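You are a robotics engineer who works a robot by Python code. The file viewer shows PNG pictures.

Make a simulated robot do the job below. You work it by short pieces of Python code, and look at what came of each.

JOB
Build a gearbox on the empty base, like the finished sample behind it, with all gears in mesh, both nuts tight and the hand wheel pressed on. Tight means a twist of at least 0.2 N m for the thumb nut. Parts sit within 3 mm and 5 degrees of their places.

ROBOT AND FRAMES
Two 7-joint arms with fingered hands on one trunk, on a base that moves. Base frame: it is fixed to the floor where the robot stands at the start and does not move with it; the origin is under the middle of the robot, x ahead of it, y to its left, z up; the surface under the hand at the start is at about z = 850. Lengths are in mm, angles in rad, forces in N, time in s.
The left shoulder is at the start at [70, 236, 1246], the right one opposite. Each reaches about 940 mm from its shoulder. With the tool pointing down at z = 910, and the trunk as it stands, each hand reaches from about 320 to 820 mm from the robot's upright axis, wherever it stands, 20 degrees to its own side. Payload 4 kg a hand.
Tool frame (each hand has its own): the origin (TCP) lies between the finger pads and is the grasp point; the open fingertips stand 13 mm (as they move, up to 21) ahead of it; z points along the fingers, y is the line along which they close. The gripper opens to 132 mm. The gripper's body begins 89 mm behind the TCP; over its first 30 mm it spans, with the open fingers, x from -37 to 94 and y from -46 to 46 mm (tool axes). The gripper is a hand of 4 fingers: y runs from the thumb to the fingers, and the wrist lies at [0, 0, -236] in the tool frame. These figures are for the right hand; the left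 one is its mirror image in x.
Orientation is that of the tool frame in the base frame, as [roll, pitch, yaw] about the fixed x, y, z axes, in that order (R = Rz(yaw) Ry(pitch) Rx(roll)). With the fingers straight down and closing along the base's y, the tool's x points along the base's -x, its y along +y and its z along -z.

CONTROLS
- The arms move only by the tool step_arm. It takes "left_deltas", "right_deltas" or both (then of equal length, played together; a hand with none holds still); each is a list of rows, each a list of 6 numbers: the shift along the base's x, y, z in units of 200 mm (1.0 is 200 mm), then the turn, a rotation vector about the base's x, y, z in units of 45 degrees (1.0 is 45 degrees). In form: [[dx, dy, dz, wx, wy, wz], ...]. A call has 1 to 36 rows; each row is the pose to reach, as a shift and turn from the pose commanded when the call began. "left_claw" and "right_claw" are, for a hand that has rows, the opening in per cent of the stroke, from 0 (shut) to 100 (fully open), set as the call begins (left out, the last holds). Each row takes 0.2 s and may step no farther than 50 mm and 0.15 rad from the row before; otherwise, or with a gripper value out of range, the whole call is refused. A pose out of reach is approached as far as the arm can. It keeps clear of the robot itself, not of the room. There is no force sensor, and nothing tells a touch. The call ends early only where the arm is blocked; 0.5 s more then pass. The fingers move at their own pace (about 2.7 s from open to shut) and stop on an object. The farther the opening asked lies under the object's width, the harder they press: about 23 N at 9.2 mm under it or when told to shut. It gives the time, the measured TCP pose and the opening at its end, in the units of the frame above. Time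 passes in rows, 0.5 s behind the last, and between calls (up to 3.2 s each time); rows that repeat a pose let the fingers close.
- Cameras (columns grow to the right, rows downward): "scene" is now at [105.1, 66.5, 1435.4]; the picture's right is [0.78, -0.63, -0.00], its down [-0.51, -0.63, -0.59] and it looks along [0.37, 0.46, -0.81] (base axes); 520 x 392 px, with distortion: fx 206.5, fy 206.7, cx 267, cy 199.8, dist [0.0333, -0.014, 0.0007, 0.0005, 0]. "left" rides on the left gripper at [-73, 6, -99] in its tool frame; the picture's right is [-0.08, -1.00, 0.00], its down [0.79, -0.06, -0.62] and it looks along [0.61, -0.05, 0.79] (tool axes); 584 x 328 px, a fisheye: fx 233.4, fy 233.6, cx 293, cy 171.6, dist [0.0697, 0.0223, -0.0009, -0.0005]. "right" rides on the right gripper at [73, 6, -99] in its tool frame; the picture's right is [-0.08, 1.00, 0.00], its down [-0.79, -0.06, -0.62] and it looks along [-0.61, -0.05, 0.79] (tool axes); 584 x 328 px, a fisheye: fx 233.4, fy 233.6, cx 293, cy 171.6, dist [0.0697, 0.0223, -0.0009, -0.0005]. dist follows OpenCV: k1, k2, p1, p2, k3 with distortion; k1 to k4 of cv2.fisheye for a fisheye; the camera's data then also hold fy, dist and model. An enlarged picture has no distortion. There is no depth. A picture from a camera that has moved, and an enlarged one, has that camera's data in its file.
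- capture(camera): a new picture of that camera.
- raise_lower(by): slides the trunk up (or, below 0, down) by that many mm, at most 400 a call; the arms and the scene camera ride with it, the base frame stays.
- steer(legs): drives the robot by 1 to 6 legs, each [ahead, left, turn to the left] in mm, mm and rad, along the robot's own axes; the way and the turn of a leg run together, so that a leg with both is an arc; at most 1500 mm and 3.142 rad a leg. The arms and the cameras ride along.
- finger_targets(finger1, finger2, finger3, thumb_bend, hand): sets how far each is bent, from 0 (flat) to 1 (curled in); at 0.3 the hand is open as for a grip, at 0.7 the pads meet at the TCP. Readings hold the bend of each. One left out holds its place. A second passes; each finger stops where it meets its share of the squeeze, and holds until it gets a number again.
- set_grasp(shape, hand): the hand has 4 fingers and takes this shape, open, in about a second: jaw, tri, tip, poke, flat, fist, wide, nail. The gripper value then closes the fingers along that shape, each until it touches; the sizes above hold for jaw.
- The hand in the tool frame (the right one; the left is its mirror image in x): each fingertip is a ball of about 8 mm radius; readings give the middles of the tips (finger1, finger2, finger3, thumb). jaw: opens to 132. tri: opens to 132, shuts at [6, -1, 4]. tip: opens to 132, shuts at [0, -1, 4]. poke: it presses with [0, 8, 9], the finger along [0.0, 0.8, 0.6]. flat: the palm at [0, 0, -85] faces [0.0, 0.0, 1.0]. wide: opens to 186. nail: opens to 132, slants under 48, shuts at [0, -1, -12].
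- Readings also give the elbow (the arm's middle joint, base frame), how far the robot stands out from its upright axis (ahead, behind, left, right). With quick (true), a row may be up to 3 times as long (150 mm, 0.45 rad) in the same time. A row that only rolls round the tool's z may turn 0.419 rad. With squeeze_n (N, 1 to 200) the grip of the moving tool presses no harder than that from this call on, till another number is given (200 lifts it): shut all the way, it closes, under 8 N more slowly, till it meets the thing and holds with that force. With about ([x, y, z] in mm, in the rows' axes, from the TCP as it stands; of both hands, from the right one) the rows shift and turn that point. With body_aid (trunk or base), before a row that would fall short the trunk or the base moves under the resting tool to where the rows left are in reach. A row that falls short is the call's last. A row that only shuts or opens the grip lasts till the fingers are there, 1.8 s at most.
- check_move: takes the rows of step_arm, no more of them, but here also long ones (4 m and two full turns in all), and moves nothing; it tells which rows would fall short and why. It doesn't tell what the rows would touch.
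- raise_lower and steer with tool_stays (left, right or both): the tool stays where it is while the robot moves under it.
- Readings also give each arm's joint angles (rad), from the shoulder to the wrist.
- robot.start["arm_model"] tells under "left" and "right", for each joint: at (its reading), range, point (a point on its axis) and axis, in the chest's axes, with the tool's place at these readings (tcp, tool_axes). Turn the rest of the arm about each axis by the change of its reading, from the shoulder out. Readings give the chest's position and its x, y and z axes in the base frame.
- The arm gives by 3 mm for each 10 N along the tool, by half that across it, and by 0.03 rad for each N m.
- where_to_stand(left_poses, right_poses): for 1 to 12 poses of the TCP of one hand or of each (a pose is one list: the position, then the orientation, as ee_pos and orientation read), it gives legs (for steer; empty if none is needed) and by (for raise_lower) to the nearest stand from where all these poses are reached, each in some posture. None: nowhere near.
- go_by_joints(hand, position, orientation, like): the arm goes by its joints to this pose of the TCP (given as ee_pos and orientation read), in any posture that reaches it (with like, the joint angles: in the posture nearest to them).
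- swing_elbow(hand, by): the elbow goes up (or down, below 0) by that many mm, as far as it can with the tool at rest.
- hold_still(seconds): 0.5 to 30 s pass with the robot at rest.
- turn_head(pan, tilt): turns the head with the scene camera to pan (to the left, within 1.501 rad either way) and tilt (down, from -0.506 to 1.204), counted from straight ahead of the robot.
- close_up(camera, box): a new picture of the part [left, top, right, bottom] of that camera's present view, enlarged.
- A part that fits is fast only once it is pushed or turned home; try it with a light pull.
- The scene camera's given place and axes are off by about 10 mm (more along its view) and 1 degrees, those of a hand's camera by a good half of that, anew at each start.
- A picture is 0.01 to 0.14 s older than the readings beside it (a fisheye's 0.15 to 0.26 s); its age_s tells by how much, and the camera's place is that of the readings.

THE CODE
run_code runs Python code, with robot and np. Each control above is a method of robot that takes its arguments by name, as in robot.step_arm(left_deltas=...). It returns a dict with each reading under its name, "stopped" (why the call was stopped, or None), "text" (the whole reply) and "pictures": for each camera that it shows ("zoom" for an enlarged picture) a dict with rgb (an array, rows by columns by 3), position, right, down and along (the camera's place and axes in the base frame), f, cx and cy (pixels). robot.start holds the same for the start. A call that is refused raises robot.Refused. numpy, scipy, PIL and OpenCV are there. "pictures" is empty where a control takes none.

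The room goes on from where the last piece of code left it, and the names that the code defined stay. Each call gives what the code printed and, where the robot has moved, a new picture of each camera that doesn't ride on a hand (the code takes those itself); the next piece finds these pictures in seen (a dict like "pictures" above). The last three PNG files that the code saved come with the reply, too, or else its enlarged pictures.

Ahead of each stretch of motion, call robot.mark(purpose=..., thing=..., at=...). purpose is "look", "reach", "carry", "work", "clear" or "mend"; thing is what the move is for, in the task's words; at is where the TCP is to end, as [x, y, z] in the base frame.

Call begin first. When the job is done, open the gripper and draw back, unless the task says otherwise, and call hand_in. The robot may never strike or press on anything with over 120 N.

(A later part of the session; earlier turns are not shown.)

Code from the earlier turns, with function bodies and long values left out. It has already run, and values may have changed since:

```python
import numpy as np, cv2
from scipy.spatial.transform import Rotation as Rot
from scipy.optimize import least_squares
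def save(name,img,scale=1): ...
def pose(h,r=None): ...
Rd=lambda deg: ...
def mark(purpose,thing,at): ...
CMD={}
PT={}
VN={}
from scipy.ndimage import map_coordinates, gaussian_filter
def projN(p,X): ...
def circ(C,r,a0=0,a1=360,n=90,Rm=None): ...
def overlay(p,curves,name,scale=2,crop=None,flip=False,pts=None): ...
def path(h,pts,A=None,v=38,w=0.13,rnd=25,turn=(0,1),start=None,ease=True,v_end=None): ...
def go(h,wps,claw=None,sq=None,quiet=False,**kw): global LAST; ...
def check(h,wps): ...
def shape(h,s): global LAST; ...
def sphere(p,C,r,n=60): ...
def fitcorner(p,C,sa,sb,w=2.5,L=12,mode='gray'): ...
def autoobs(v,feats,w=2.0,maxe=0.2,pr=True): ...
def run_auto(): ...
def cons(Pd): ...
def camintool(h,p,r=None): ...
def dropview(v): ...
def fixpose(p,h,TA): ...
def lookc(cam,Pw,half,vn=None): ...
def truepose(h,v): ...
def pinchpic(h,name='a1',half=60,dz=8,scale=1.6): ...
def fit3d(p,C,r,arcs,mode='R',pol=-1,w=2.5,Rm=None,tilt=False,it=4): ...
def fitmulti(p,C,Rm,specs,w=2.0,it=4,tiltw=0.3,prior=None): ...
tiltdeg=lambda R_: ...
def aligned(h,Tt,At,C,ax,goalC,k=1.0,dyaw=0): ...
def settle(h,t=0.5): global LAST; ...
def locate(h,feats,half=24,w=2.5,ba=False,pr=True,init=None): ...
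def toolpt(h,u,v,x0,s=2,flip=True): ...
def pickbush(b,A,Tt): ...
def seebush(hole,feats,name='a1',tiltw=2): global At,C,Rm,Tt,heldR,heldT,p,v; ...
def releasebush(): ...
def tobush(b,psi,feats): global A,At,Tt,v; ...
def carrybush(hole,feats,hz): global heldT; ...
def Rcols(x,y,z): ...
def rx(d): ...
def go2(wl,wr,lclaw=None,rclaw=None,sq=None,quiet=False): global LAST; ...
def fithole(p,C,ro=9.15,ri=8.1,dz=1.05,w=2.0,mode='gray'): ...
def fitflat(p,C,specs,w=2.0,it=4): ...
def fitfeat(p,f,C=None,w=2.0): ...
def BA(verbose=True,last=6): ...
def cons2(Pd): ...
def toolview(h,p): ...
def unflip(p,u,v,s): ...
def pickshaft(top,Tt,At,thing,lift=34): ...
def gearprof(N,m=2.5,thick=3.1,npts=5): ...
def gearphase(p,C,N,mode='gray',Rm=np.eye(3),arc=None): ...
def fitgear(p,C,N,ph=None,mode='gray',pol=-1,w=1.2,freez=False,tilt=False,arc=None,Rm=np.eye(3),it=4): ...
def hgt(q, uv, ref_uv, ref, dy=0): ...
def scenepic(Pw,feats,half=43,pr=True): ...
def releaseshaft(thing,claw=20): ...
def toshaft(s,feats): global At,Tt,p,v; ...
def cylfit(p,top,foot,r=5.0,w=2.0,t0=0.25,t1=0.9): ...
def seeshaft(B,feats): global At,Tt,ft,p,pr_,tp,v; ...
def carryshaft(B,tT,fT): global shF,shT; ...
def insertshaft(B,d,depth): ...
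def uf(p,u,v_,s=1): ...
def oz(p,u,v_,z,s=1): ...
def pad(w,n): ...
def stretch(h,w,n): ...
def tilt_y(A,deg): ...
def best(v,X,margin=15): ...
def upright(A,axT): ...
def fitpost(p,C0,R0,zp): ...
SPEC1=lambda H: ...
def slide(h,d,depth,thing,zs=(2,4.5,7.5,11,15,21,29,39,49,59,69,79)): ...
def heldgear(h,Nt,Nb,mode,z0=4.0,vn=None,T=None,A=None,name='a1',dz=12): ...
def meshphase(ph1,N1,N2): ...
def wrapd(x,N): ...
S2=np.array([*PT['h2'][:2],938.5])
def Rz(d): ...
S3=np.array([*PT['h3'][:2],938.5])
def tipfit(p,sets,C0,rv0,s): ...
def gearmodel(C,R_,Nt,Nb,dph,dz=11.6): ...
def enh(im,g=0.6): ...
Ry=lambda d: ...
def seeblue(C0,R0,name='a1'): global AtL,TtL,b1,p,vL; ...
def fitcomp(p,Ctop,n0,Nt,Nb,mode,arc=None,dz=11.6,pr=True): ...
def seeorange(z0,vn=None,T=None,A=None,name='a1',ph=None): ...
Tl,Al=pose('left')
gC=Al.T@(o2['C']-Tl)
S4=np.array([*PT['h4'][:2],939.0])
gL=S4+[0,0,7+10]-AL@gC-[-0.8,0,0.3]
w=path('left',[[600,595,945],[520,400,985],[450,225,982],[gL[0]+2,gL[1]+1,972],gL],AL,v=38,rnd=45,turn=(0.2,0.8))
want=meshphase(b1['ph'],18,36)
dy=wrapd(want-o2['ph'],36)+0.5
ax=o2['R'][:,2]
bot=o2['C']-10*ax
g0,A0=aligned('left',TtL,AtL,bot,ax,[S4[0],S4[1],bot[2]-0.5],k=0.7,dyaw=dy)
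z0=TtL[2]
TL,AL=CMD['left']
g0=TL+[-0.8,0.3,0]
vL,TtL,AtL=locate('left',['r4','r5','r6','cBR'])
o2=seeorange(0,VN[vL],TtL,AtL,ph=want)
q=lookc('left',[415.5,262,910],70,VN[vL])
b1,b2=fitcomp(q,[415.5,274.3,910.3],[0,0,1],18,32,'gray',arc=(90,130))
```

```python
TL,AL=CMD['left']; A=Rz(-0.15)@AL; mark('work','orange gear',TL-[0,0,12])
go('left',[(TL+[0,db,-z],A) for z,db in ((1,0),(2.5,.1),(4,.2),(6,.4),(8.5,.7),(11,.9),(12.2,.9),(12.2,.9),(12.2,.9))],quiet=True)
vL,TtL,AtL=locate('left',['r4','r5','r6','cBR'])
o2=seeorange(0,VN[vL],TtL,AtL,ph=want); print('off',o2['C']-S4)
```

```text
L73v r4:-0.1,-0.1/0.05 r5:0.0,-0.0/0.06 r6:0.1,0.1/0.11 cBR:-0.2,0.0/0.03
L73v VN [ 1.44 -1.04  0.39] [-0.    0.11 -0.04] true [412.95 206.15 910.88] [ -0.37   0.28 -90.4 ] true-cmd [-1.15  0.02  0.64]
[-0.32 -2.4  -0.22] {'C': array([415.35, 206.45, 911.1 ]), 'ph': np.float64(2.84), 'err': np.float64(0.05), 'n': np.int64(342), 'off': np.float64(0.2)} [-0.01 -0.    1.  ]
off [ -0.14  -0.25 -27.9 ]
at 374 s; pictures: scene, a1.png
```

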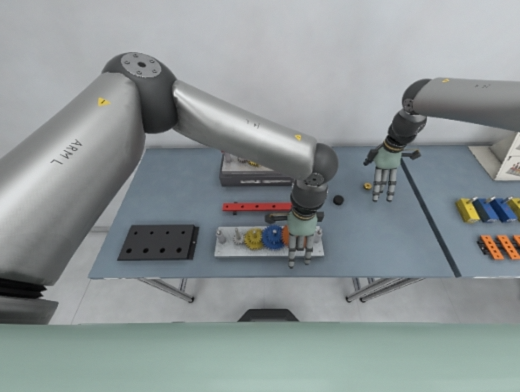

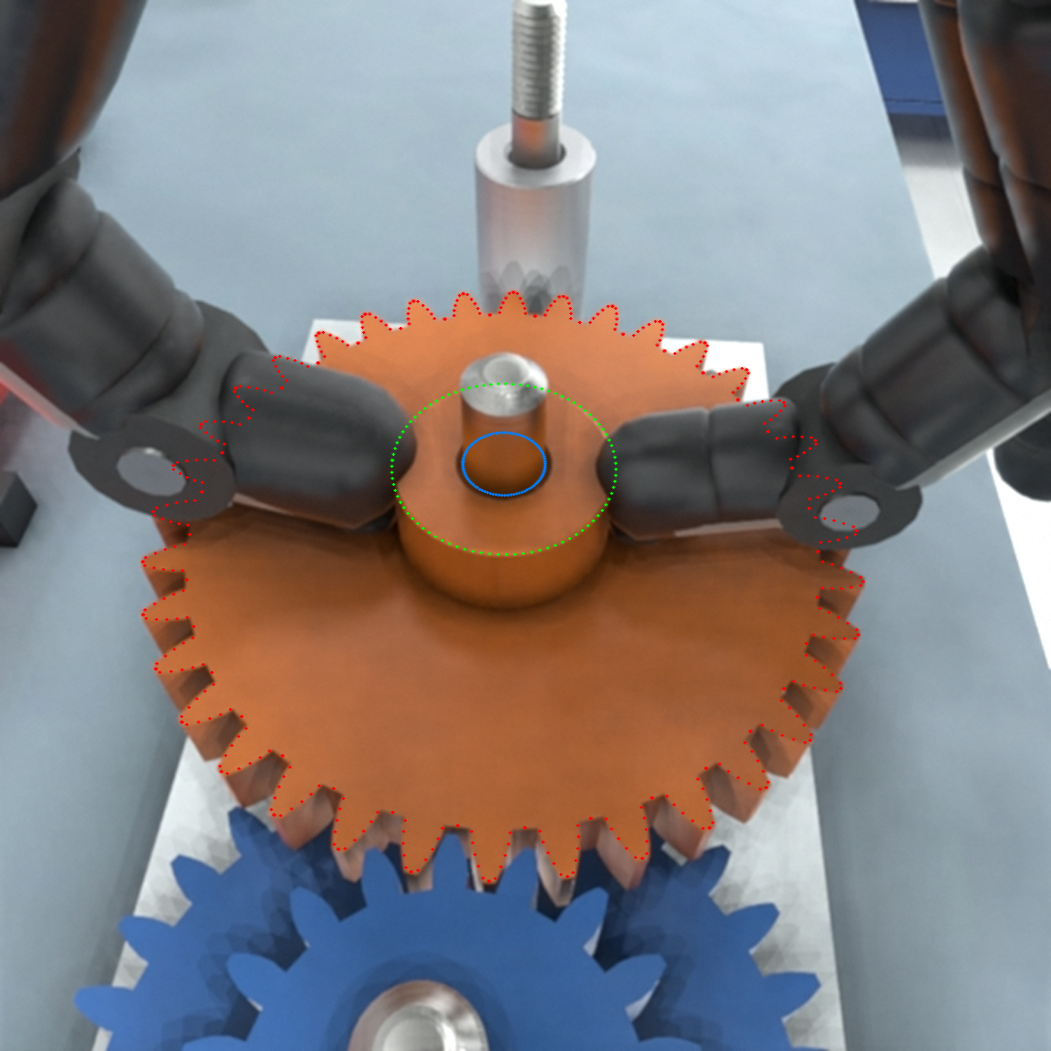

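```python
TL,AL=CMD['left']; mark('clear','orange gear',TL+[0,0,50])
go('left',[(TL+[0,0,.5],AL),(TL+[0,0,1.2],AL),(TL+[0,0,3],AL)],claw=31,quiet=True)
A=Ry(2.3)@Rd(-90); gL=np.array([546,292,938]); mark('reach','bridge',gL)
w=path('left',[[TL[0],TL[1],965],[520,270,966],gL],A,v=34,rnd=25,turn=(0.3,0.9))
go('left',w,quiet=True); shape('left','jaw')
vL,TtL,AtL=locate('left',['r3','r4','r5','r6','cBR'])
p=lookc('left',[545,290,869],110,VN[vL])
def rect(C,hw,z,b0,b1): return np.vstack([[[C+s*hw,b,z] for b in np.linspace(b0,b1,60)] for s in (1,-1)])
overlay(p,[rect(545.1,14,869.5,128,400),circ(PT['r4'],5.4),circ(PT['r3'],5.4)],'a1',1.8,flip=True)
q=lookc('left',[415,240,905],70,VN[vL]); overlay(q,[circ(S3,2.5),circ(S4,2.5)],'a2',1.6,flip=True)
```

```text
[[-22.7, 74.6, 5.3], [0.2, 72.5, 4.9], [23.8, 74.0, 4.8], [0.2, -74.2, 3.8]] [0.29, 0.31, 0.3, 0.31] 131.1
L74v r3:-0.4,-0.5/0.28! r4:-0.0,-0.1/0.12 r5:0.1,0.0/0.06 r6:0.3,0.1/0.11 cBR:-0.1,0.0/0.05
L74v VN [-0.05 -0.17 -1.47] [-0.18 -0.02 -0.02] true [542.92 291.88 937.78] [ -2.36  -0.07 -89.92] true-cmd [-3.08 -0.12 -0.22]
at 379 s; pictures: scene, a1.png, a2.png
```

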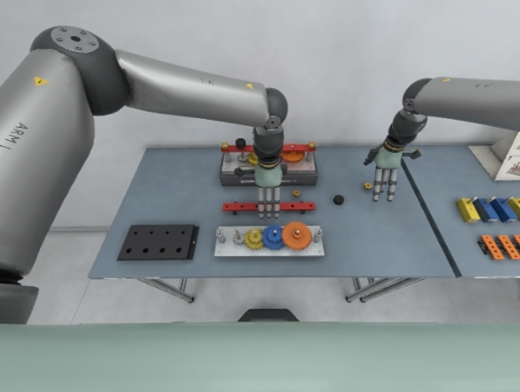

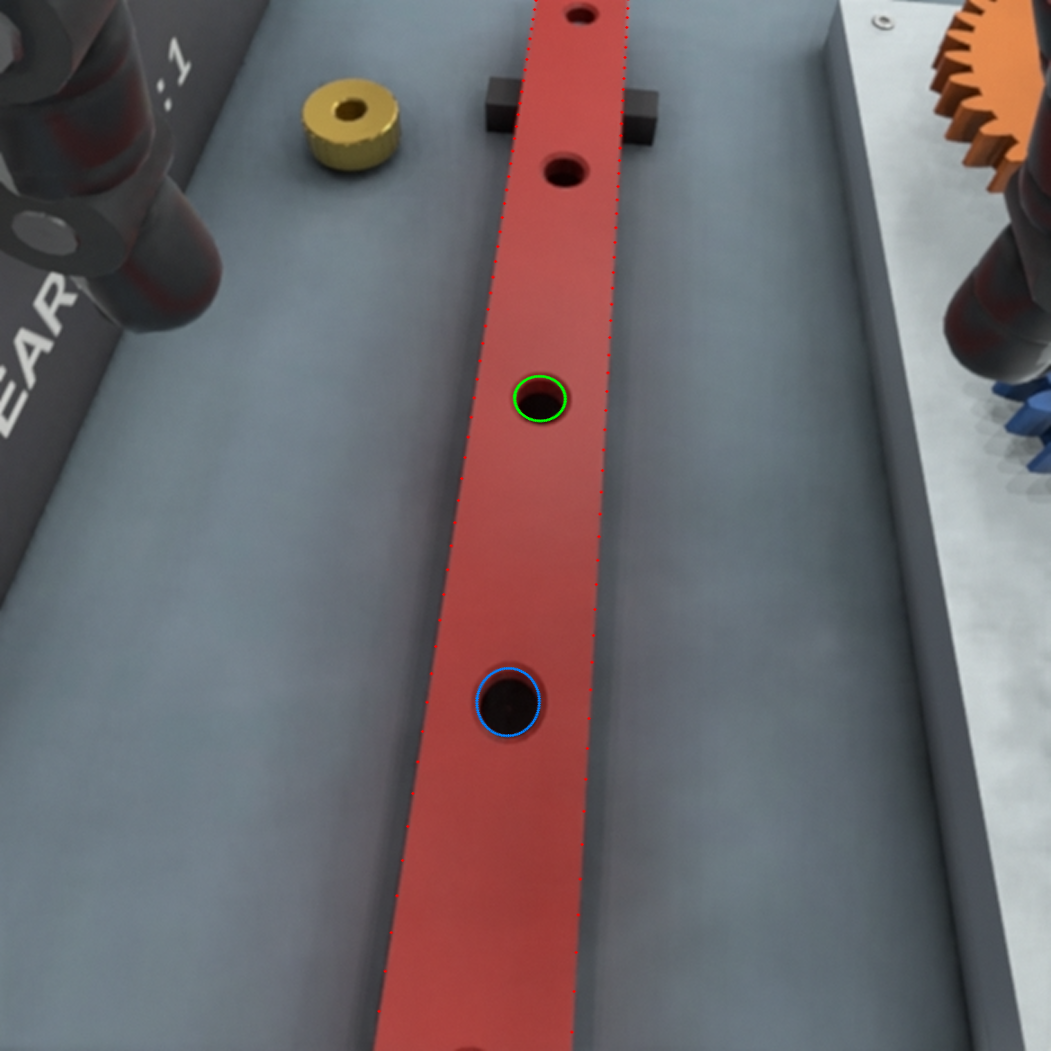

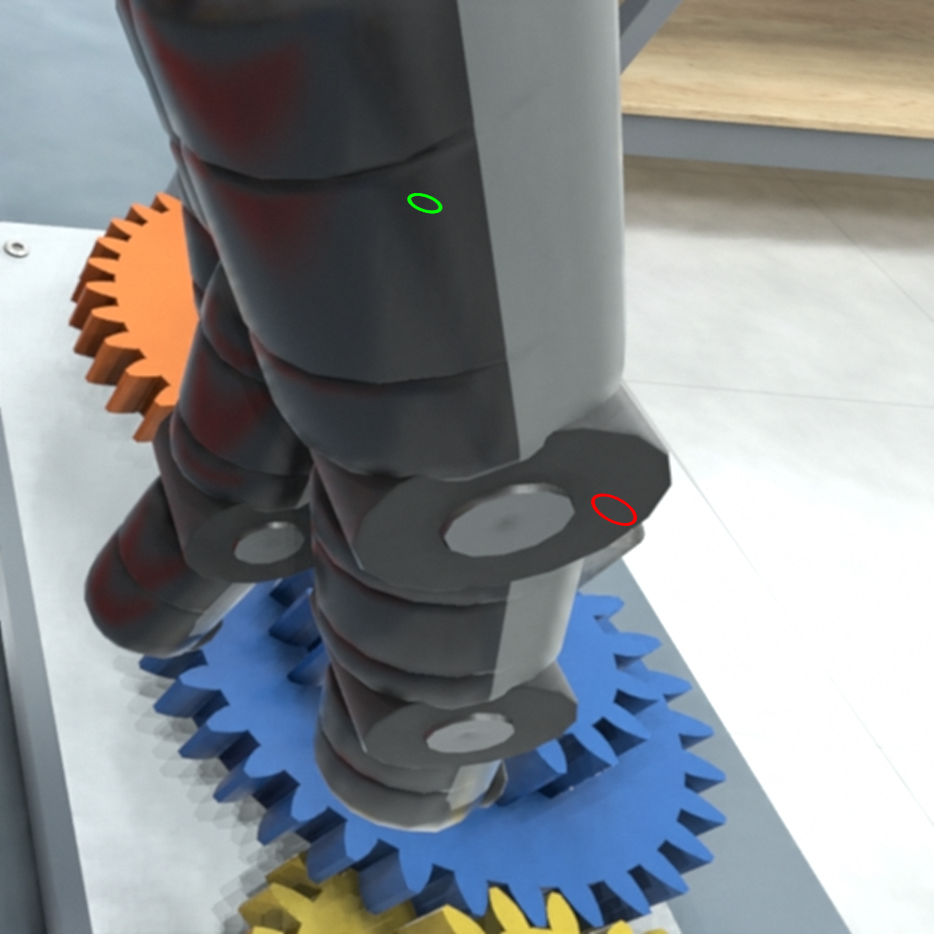

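```python
PT['nutB']=oz(p,350,110,864.5,1.8); print('nutB',PT['nutB']); pNB=lookc('left',PT['nutB'],20,VN[vL])
S1=np.array([*PT['h1'][:2],958.5])
ims=[]
for c in ([415,400,930],[415,290,930],[415,180,930]):
    ps=lookc('scene',c,24); ims.append(overlay(ps,[circ(s_,2.5) for s_ in (S1,S2,S3,S4,PT['stL'],PT['stR'])],None,1.2))
save('a0',np.hstack(ims))
TL,AL=CMD['left']; Tg=np.array([545.1,291.9,865.5])-AtL@np.array([0,-0.5,4.3]); d=Tg-TtL; g=TL+d; mark('reach','bridge',g)
zs=[66,62,57,51,44,37,29,21,14,8,4,1.5,0,0,0]
w=[(np.r_[TL[:2]+d[:2]*min(1,(i+1)/5),g[2]+z],AL) for i,z in enumerate(zs)]
r=go('left',w,claw=31); print(r['left_fingertips'])
vL,TtL,AtL=locate('left',['r2','r3','r4','r5','r6']); print(TtL-Tg)
pinchpic('left','a1',90,-5,1.7)
```

```text
nutB [605.83 186.81 864.5 ]
t=382.3 left T=[546.97 292.5  871.2 ] rxyz=[ -2.55  -0.4  -90.02] gap=40.4 q=[1.593, 0.037, -2.098, 1.354, -1.059, 0.171, -0.223]
    meas-cmd [-0.89  0.47  1.16] [-0.4   0.26 -0.02]
[[-22.8, 27.8, 4.9], [-0.2, 27.9, 4.9], [23.7, 28.0, 5.1], [-0.2, -30.1, 3.9]]
L75v r2:none r3:0.1,-0.0/0.14 r4:-0.0,0.0/0.04 r5:-0.0,-0.0/0.06 r6:0.0,-0.0/0.16
L75v VN [-0.19  0.05 -0.68] [ 0.04  0.   -0.03] true [546.73 292.62 870.46] [ -2.56  -0.36 -90.05] true-cmd [-1.13  0.59  0.42]
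[1.95 0.72 0.65]
at 382 s; pictures: scene, a0.png, a1.png
```

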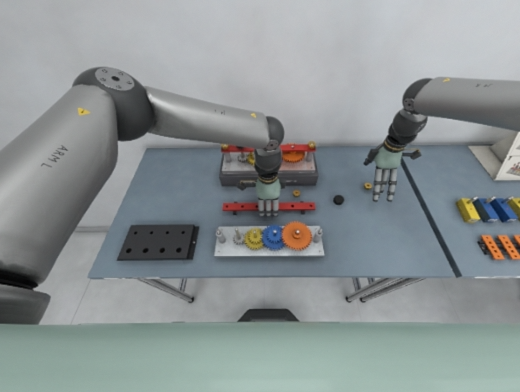

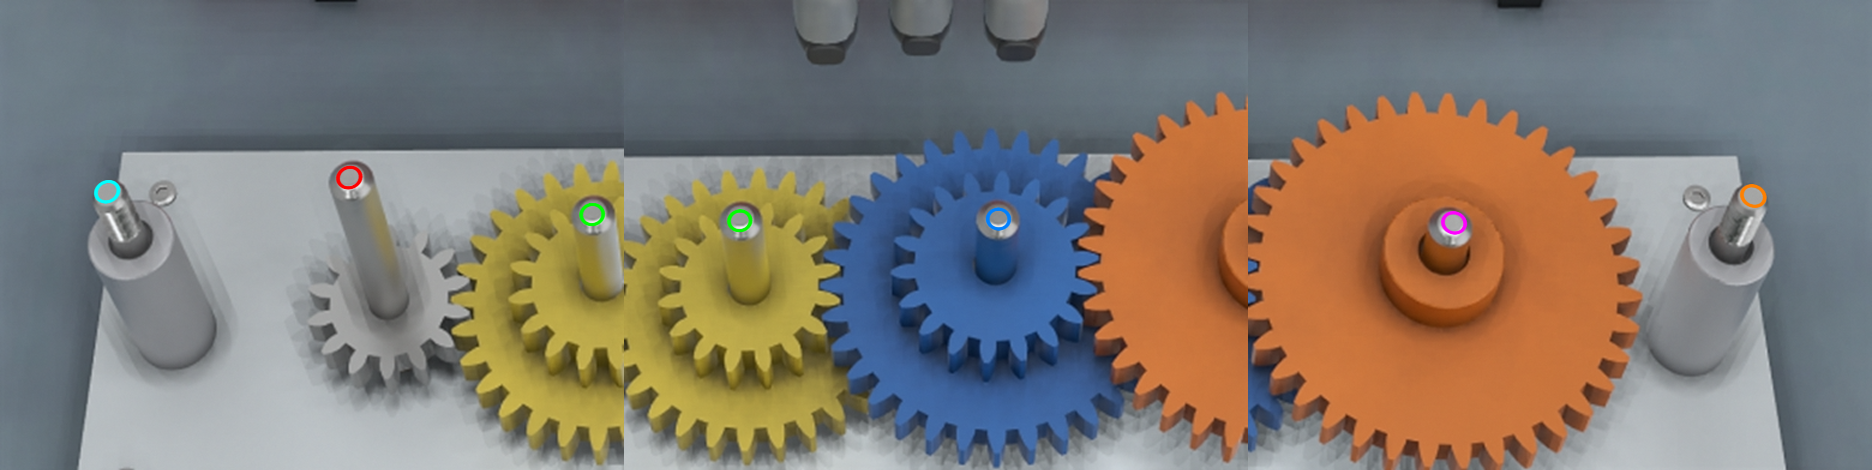

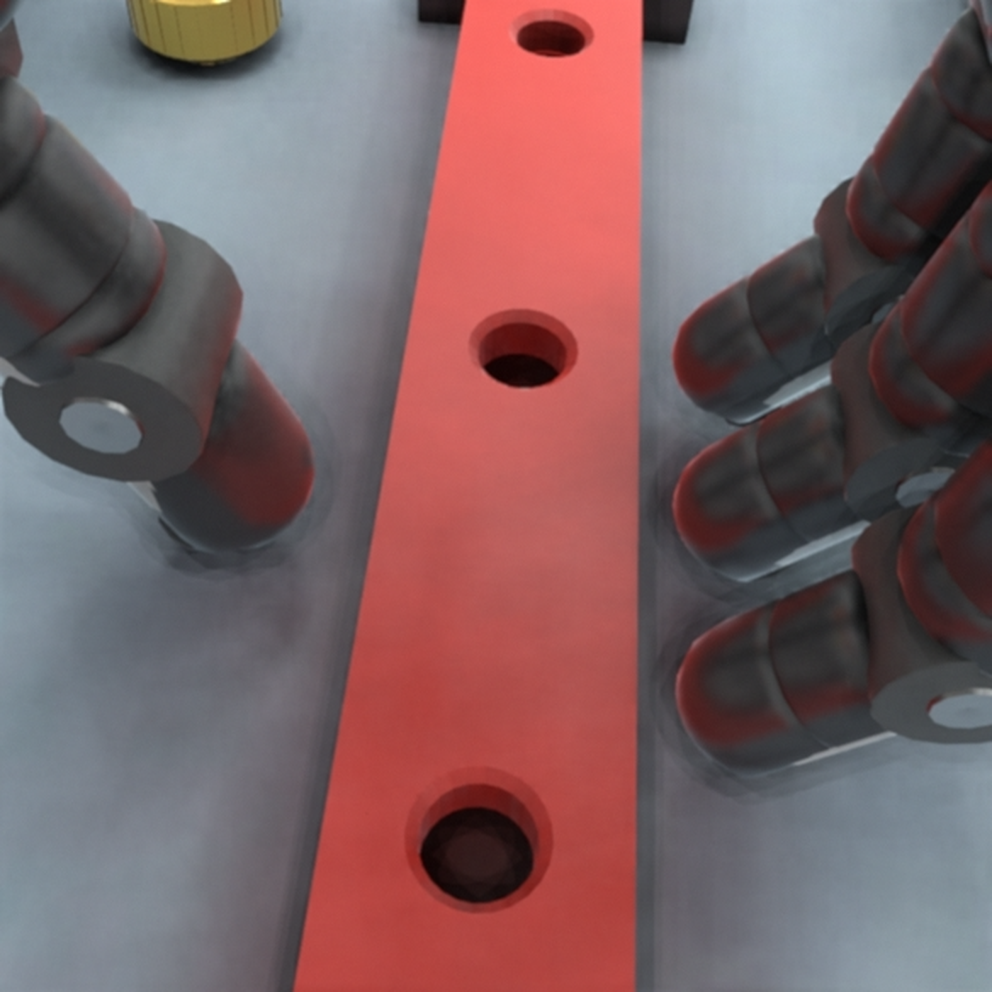

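```python
HB=np.array([442.1,386.5,334.0,274.1,206.7,141.7])-291.9
print(HB, np.array([441.8,386.75,334.23,274.23,206.7,141.8])-291.8)
HB=np.array([150,95,42.5,-17.5,-85,-150.])
def bridgepts():
    P_=[];N_=[]
    for i,hb in enumerate(HB):
        r_=5.6 if i in (0,5) else 6.55
        for t in np.linspace(0,2*np.pi,48,endpoint=False): P_.append([r_*np.cos(t),hb+r_*np.sin(t),0]); N_.append([np.cos(t),np.sin(t),0])
    for s_ in (1,-1):
        for b in np.arange(-160,161,3.):
            if -38<b<38: continue
            P_.append([s_*14,b,0]); N_.append([s_,0,0])
    return np.array(P_),np.array(N_)
BP,BN=bridgepts()
def fitbridge(pics,C,R_,ws=(2.0,1.2,0.7,0.6)):
    Gs=[[gaussian_filter(p['rgb'][...,c].astype(float),0.9) for c in range(3)] for p in pics]
    for w in ws:
        X=C+BP@R_.T; Nw=BN@R_.T; rs=np.linspace(-w,w,25); O=[];D=[];I=[]
        for p,G in zip(pics,Gs):
            H,W=G[0].shape; z=(X-p['position'])@p['along']; uv0=projN(p,X); ok=(z>20)&(uv0.min(1)>12)&(uv0[:,0]<W-12)&(uv0[:,1]<H-12); idx=np.where(ok)[0]
            if not len(idx): continue
            uv=projN(p,(X[idx,None]+rs[None,:,None]*Nw[idx,None]).reshape(-1,3))
            g=sum(np.gradient(map_coordinates(Gc,[uv[:,1],uv[:,0]],order=1,mode='nearest').reshape(len(idx),-1),axis=1)**2 for Gc in G); g=gaussian_filter(g,(0,1)); k=g.argmax(1)
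            good=(k>0)&(k<24)&(g.max(1)>0.05); E=uv.reshape(len(idx),-1,2)[np.arange(len(idx)),k][good]
            D.append(np.outer((E[:,0]-p['cx'])/p['f'],p['right'])+np.outer((E[:,1]-p['cy'])/p['f'],p['down'])+p['along']); O.append(np.tile(p['position'],(len(E),1))); I.append(idx[good])
        D=np.vstack(D);O=np.vstack(O);I=np.concatenate(I)
        def f(x):
            R2=Rot.from_rotvec(x[3:6]).as_matrix()@R_; n=R2[:,2]; t=((x[:3]-O)@n)/(D@n); Y=O+D*t[:,None]
            return np.r_[(((Y-x[:3])@R2-BP[I])*BN[I]).sum(1)*120/np.linalg.norm(Y-O,axis=1),x[3:6]*2]
        s_=least_squares(f,np.r_[C,0,0,0],loss='cauchy',f_scale=0.12,x_scale=[1,1,1,.02,.02,.02]); C=s_.x[:3]; R_=Rot.from_rotvec(s_.x[3:6]).as_matrix()@R_
    return C,R_,float(np.median(np.abs(s_.fun))),len(I)
def seebridge(C,R_,vn=None,name='a1'):
    pics=[lookc('left',C+R_@np.array([0,b,0]),h_,vn) for b,h_ in ((45,55),(-25,45),(-85,28),(-150,24))]
    C,R_,e,n=fitbridge(pics,C,R_); print('bridge',C,np.round(Rot.from_matrix(R_).as_euler('xyz',degrees=True),2),round(e,3),n)
    save(name,np.vstack([np.hstack([overlay(p,[C+BP@R_.T],None,1,flip=True) for p in pics[i:i+2]]) for i in (0,2)])); return C,R_
Cb,Rb=seebridge(np.array([545.1,291.85,869.5]),np.eye(3),VN[vL],'a0')
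TL,AL=CMD['left']; g=TL+[-1.7,-0.3,-0.5]
go('left',[(g,AL)]*2,quiet=True); r=go('left',[(g,AL)]*6,claw=0,sq=16); print(r['left_fingertips'])
mark('carry','bridge',g+[0,0,25]); r=go('left',[(g+[0,0,z],AL) for z in (2,6,12,19,24,26,26,26)]); print(r['left_fingertips'])
Tl,Al=pose('left'); Cb,Rb=seebridge(Tl+AtL@np.array([0,-0.5,0.3]),np.eye(3)); bC=Al.T@(Cb-Tl); bR=Al.T@Rb; print(bC)
```

```text
[ 150.2   94.6   42.1  -17.8  -85.2 -150.2] [ 150.     94.95   42.43  -17.57  -85.1  -150.  ]
bridge [545.2  291.89 869.93] [ 0.06 -0.18 -0.06] 0.03 329
t=384.8 left T=[545.39 291.47 870.4 ] rxyz=[ -2.67  -0.29 -89.9 ] gap=22.9 q=[1.592, 0.035, -2.098, 1.358, -1.059, 0.168, -0.218]
    meas-cmd [-0.77 -0.26  0.86] [-0.29  0.37  0.1 ]
[[-23.3, 20.1, 6.0], [0.2, 19.4, 4.9], [22.9, 20.8, 5.0], [-0.2, -20.1, 2.6]]
t=386.5 left T=[543.74 292.66 896.5 ] rxyz=[ -2.5   -0.4  -89.96] gap=22.9 q=[1.639, 0.058, -2.066, 1.407, -1.096, 0.185, -0.201]
    meas-cmd [-2.42  0.94  0.96] [-0.4   0.2   0.04]
[[-23.3, 20.1, 6.0], [0.2, 19.4, 4.9], [22.9, 20.8, 5.0], [-0.2, -20.1, 2.6]]
bridge [543.32 293.43 897.88] [ 0.45 -0.97 -0.52] 0.052 284
[-0.75  0.48 -1.36]
at 387 s; pictures: scene, a0.png, a1.png
```

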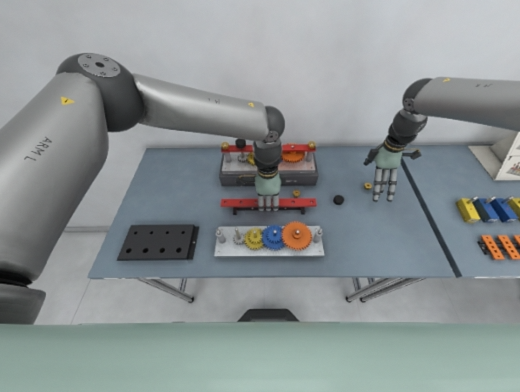

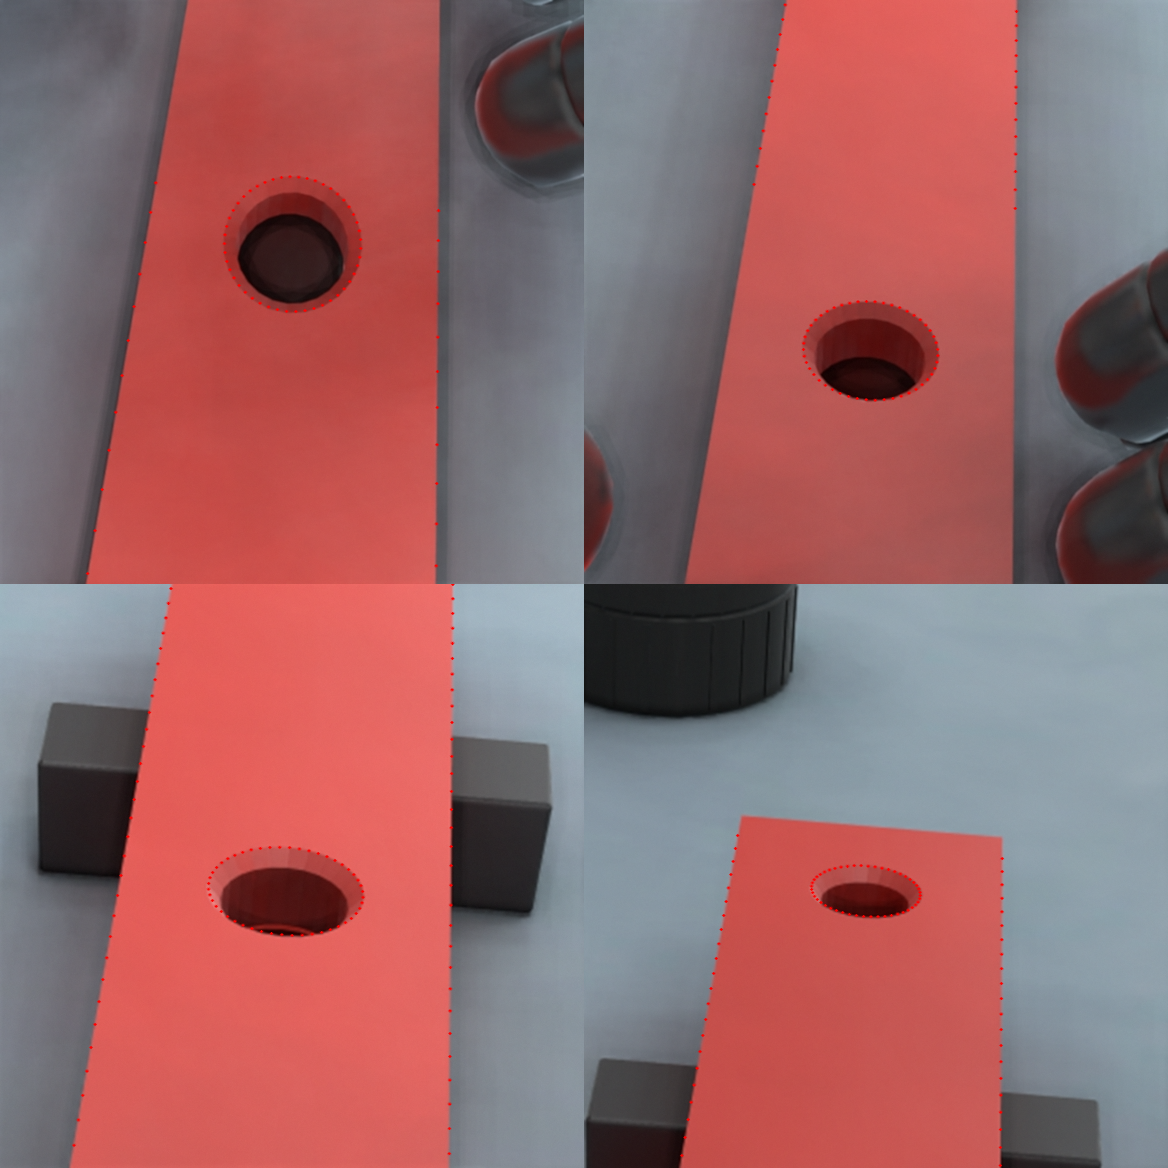

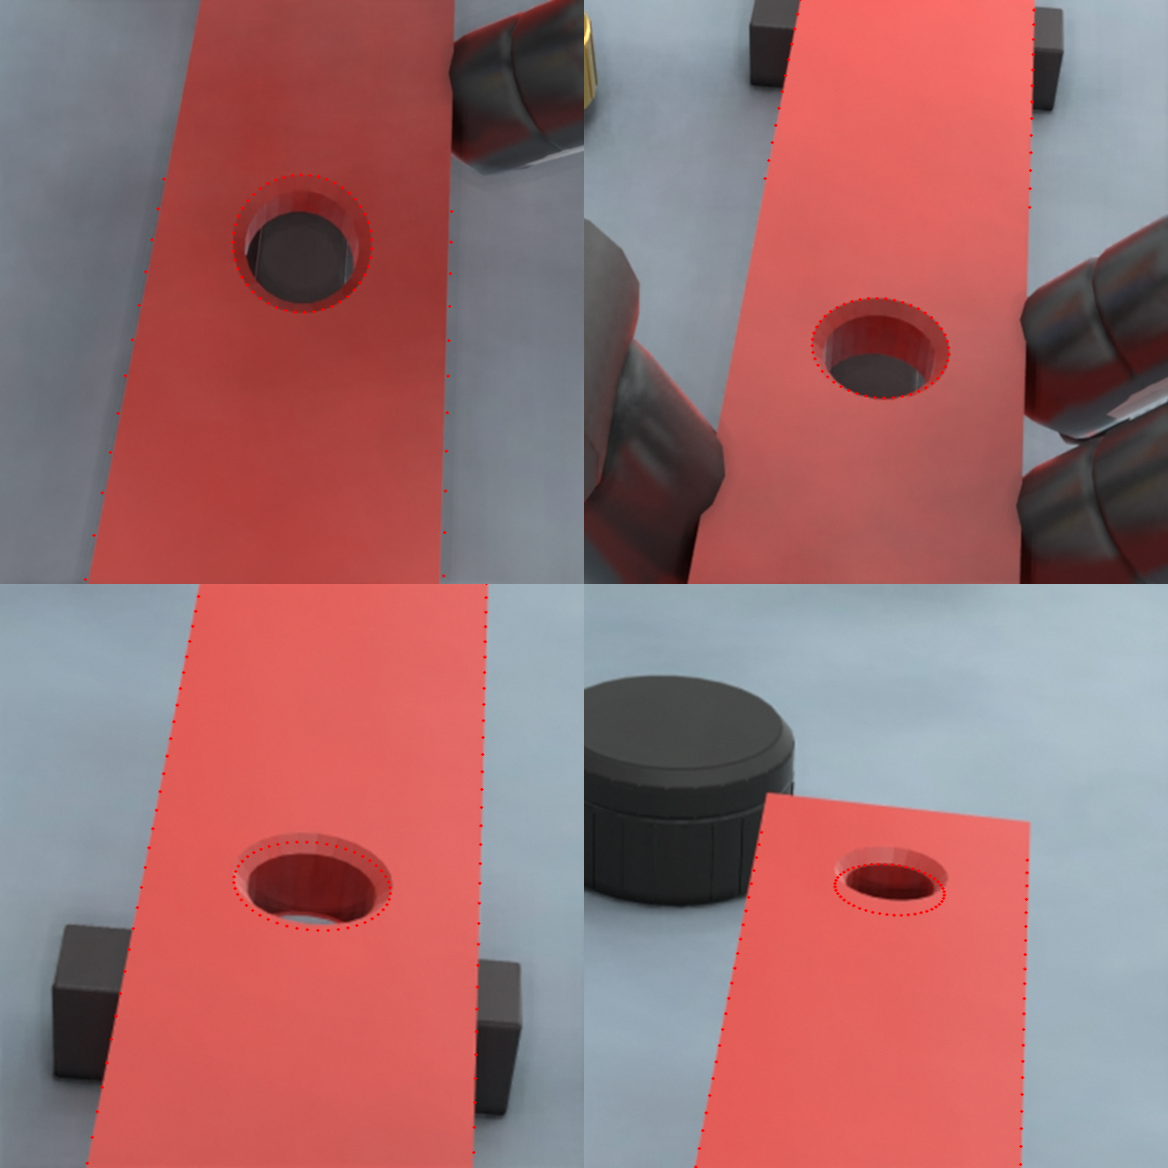

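```python
def bridgescore(pics,C,R_):
    tot=[]
    for p in pics:
        G=[gaussian_filter(p['rgb'][...,c].astype(float),0.9) for c in range(3)]; H,W=G[0].shape
        X=C+BP@R_.T; Nw=BN@R_.T; uv0=projN(p,X); ok=((X-p['position'])@p['along']>20)&(uv0.min(1)>12)&(uv0[:,0]<W-12)&(uv0[:,1]<H-12)
        a=projN(p,X[ok]+0.25*Nw[ok]); b=projN(p,X[ok]-0.25*Nw[ok])
        d=np.sqrt(sum((map_coordinates(g,[a[:,1],a[:,0]],order=1)-map_coordinates(g,[b[:,1],b[:,0]],order=1))**2 for g in G)); tot+=list(np.minimum(d,12))
    return np.mean(tot)
def seebridge(C,R_,vn=None,name='a1',starts=((0,0),(-.5,0),(.5,0),(-1,0),(0,.5),(0,-.5))):
    pics=[lookc('left',C+R_@np.array([0,b,0]),h_,vn) for b,h_ in ((45,55),(-25,45),(-85,28),(-150,24))]; res=[]
    for px_,yw in starts:
        o=fitbridge(pics,C,Rot.from_euler('xz',[px_,yw],degrees=True).as_matrix()@R_); res.append((bridgescore(pics,o[0],o[1]),o))
    sc,(C,R_,e,n)=max(res,key=lambda t:t[0]); print('bridge',C,np.round(Rot.from_matrix(R_).as_euler('xyz',degrees=True),2),round(e,3),n,[round(t[0],1) for t in res])
    save(name,np.vstack([np.hstack([overlay(p,[C+BP@R_.T],None,1,flip=True) for p in pics[i:i+2]]) for i in (0,2)])); return C,R_
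Cb,Rb=seebridge(Cb,Rb); bC=Al.T@(Cb-Tl); bR=Al.T@Rb; print(bC)
```

```text
bridge [543.33 292.85 897.03] [-0.4  -1.41 -0.53] 0.03 325 [np.float64(10.1), np.float64(12.0), np.float64(10.1), np.float64(12.0), np.float64(10.1), np.float64(10.1)]
[-0.18  0.44 -0.51]
at 387 s; pictures: a1.png
```

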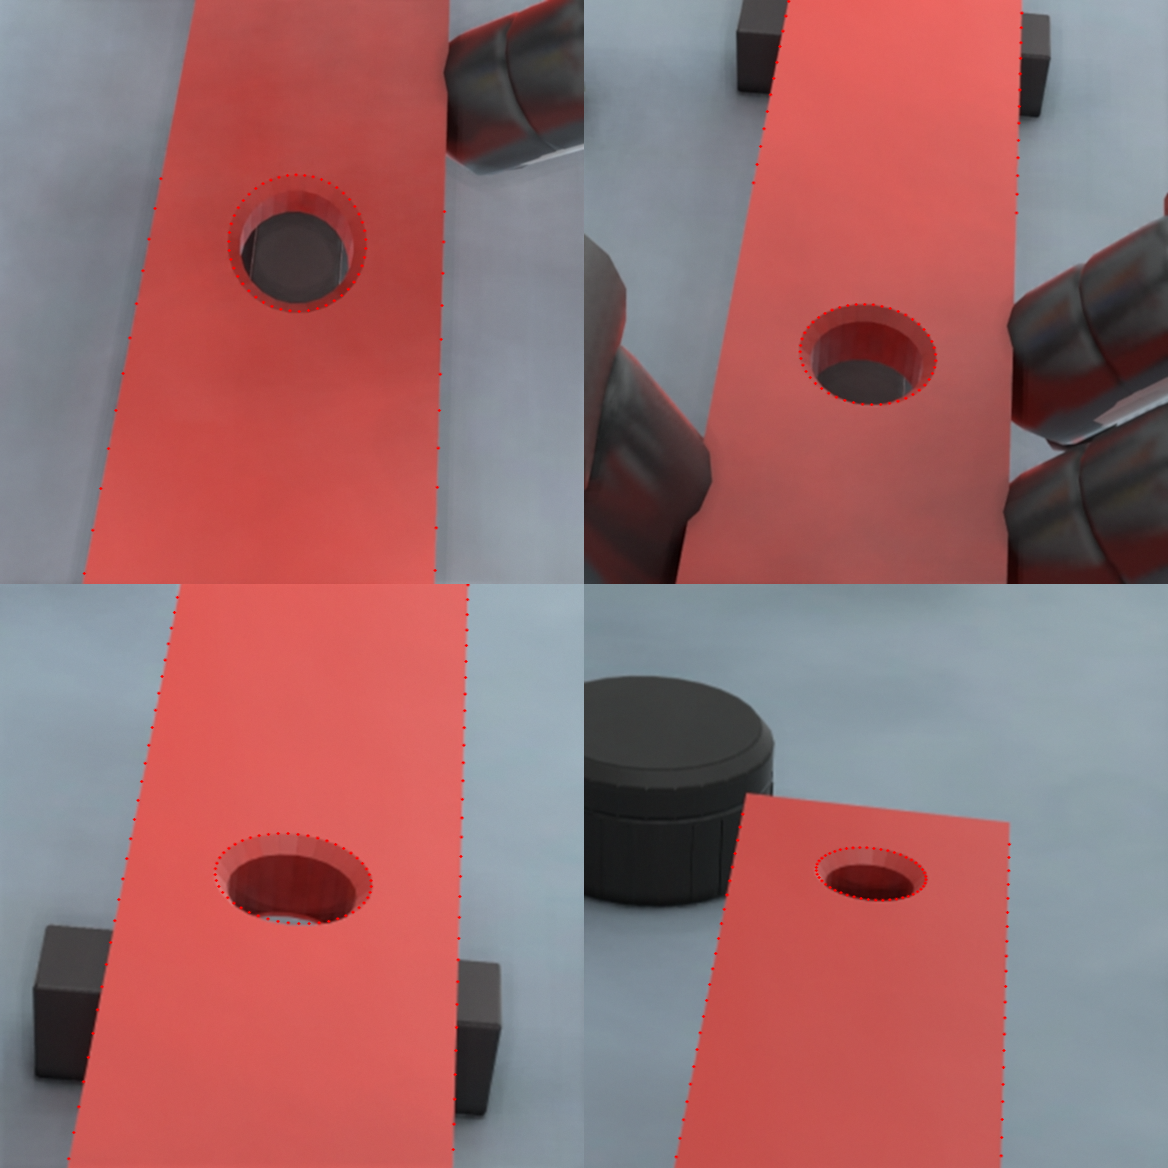

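```python
BC=np.array([415.5,291.8,0])
TL,AL=CMD['left']; E_=Rb.T; A=E_@AL; gL=BC+[0,0,972.5]-(E_@Al)@bC-[-1.0,0.4,0.3]; mark('carry','bridge',gL)
w=path('left',[[535,292,972],[440,gL[1],gL[2]+6],gL],A,v=28,rnd=35,turn=(0.1,0.7)); print(len(w))
go('left',w,quiet=True); settle('left')
vL,TtL,AtL=locate('left',['cBR','cFR'])
Cb,Rb=seebridge(TtL+AtL@bC,AtL@bR,VN[vL],'a0'); print(AtL.T@(Cb-TtL))
p=lookc('left',[415,215,915],75,VN[vL])
go_=fitgear(p,[415.5,206.7,911],36,ph=np.radians(2.85),mode='red',pol=0,freez=False); print({k:np.round(go_[k],2) for k in ('C','ph','err','n')})
q=lookc('left',[415,320,905],95,VN[vL]); gb=fitgear(q,[415.5,274.3,898.7],32,ph=np.radians(11.1),mode='blue',pol=0); gy=fitgear(q,[415.5,333.8,886.8],28,ph=np.radians(11.6),mode='brass',pol=0)
for g_ in (gb,gy): print({k:np.round(g_[k],2) for k in ('C','ph','err','n')})
overlay(q,[gb['curve'],gy['curve'],circ(S2,2.5)],'a1',1.7,flip=True)
ims=[]
for c,hb,s_ in (([415,420,960],(150,95),(PT['stL'],S1)),([415,165,955],(-150,-85),(PT['stR'],S4))):
    ps=lookc('scene',c,24); ims.append(overlay(ps,[circ(x,2.5) for x in s_]+[circ(Cb+Rb@np.array([0,b,0]),5.6 if abs(b)>140 else 6.55) for b in hb],None,1.7))
save('a2',np.hstack(ims))
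```

```text
9
t=389.2 left T=[415.66 290.6  972.  ] rxyz=[ -4.04   0.06 -89.5 ] gap=22.9 q=[1.77, 0.157, -1.908, 1.944, -1.203, 0.14, 0.206]
    meas-cmd [-1.24 -0.62  0.34]
L76v cBR:-0.0,0.0/0.05 cFR:0.0,-0.0/0.05
L76v VN [0.09 0.9  0.38] [ 0.01 -0.01 -0.01] true [415.76 291.51 972.37] [ -4.03   0.06 -89.51] true-cmd [-1.14  0.29  0.71]
bridge [415.71 291.6  972.77] [-0.23  0.29 -0.07] 0.027 319 [np.float64(11.9), np.float64(11.9), np.float64(11.9), np.float64(11.9), np.float64(11.9), np.float64(11.9)]
[-0.09  0.08 -0.4 ]
{'C': array([415.13, 206.46, 911.  ]), 'ph': np.float64(2.56), 'err': np.float64(0.18), 'n': np.int64(299)}
{'C': array([415.51, 274.21, 898.7 ]), 'ph': np.float64(11.12), 'err': np.float64(0.14), 'n': np.int64(224)}
{'C': array([415.67, 334.29, 886.8 ]), 'ph': np.float64(11.71), 'err': np.float64(0.05), 'n': np.int64(193)}
at 389 s; pictures: scene, a0.png, a1.png, a2.png
```

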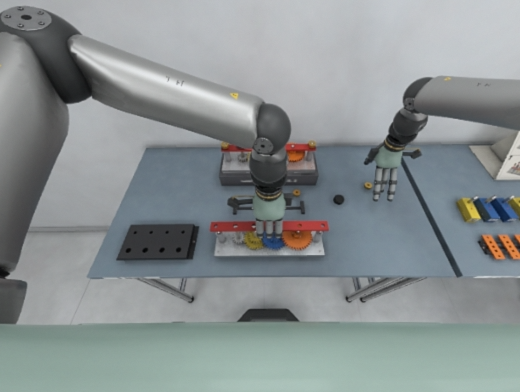

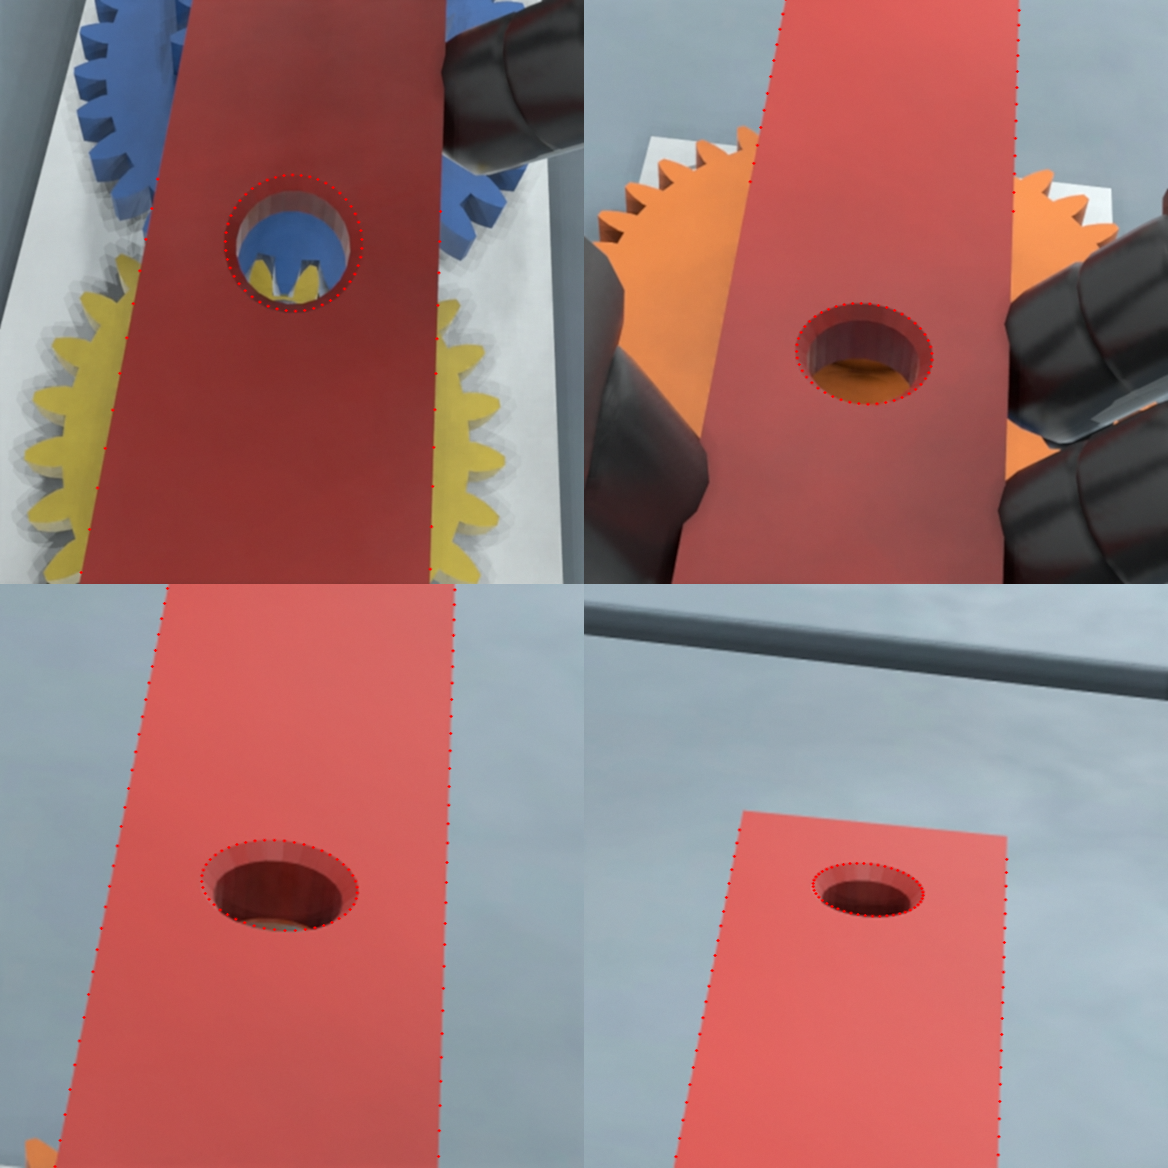

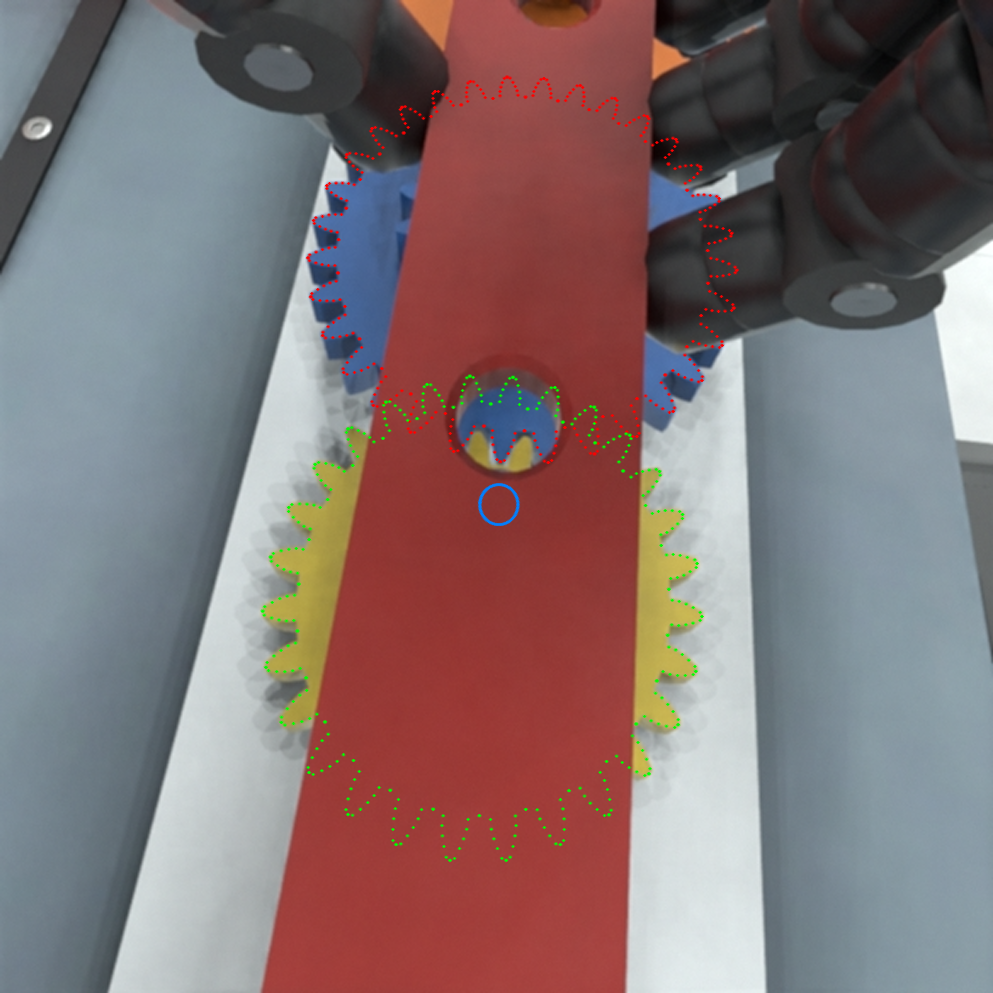

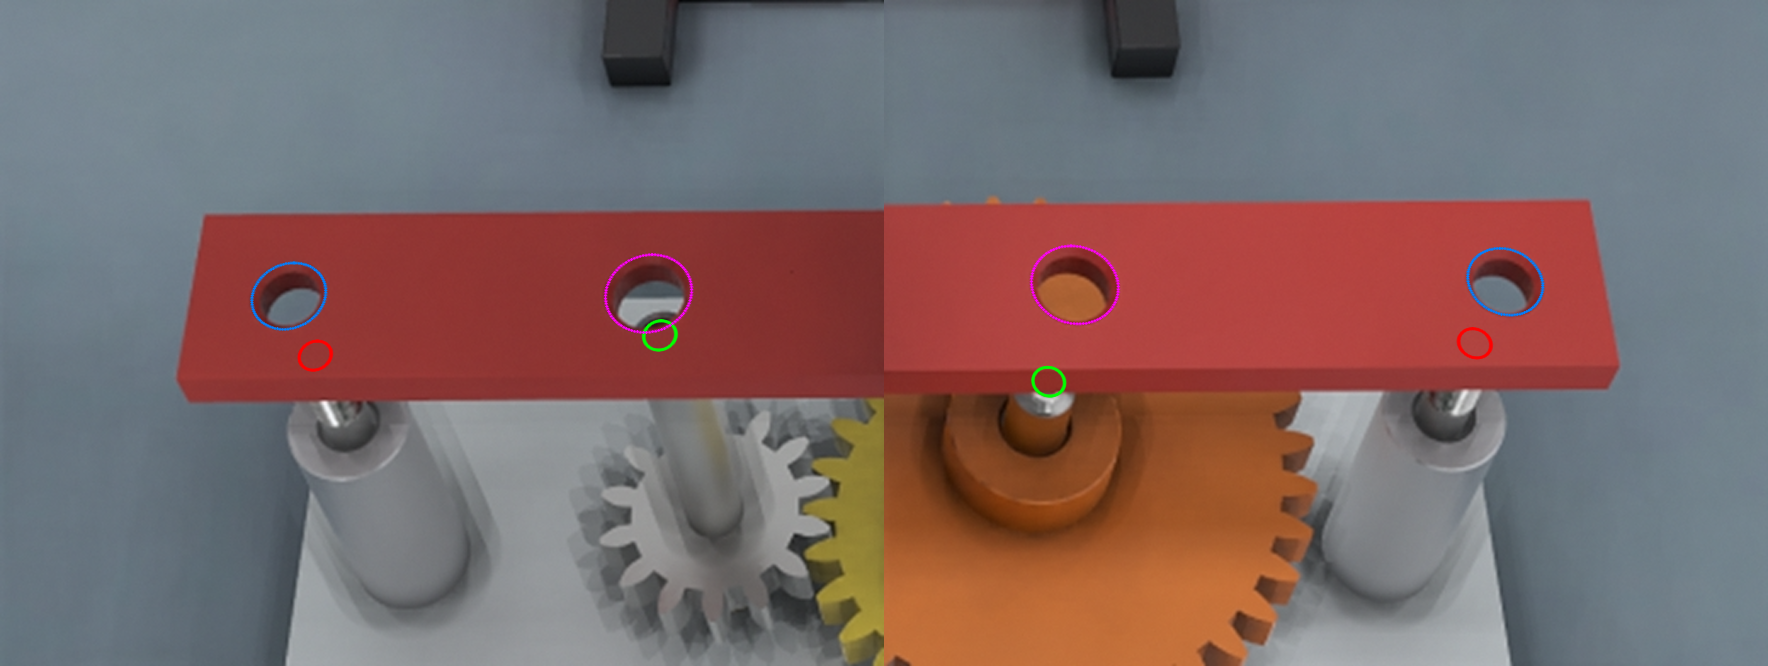

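```python
bC=AtL.T@(Cb-TtL); bR=AtL.T@Rb
TL,AL=CMD['left']; A=Rot.from_euler('xyz',[0.15,-0.3,0.05],degrees=True).as_matrix()@AL; g0=TL+[-0.2,0.2,0]
mark('work','bridge',g0-[0,0,40.6])
go('left',[(g0-[0,0,z],A) for z in (1.5,4,6.5,9,11.5,14,16.5,19,21.5,23,23,23)],quiet=True)
def bridgestate(name):
    global vL,TtL,AtL,Cb,Rb
    vL,TtL,AtL=locate('left',['cBR','cFR'])
    Cb,Rb=seebridge(TtL+AtL@bC,AtL@bR,VN[vL],name,starts=((0,0),(-.5,0),(.5,0))); print('in hand',AtL.T@(Cb-TtL)-bC,np.round(np.degrees(Rot.from_matrix(Rb@(AtL@bR).T).as_rotvec()),2))
    ims=[]
    for c in ([415,420,940],[415,165,940]):
        ims.append(cv2.resize(lookc('scene',c,24)['rgb'],None,fx=1.7,fy=1.7,interpolation=cv2.INTER_CUBIC))
    save('a2',np.hstack(ims))
bridgestate('a0')
```

```text
L77v cBR:0.2,-0.7/0.53! cFR:0.0,-0.6/0.69!
L77v VN [0. 0. 0.] [0. 0. 0.] true [416.23 291.11 948.5 ] [ -3.59   0.06 -89.44] true-cmd [-0.48 -0.31 -0.16]
bridge [416.13 291.29 949.04] [-0.16  0.37  0.1 ] 0.026 312 [np.float64(11.8), np.float64(11.8), np.float64(11.8)]
in hand [-0.1   0.05 -0.14] [0.07 0.52 0.11]
at 392 s; pictures: scene, a0.png, a2.png
```

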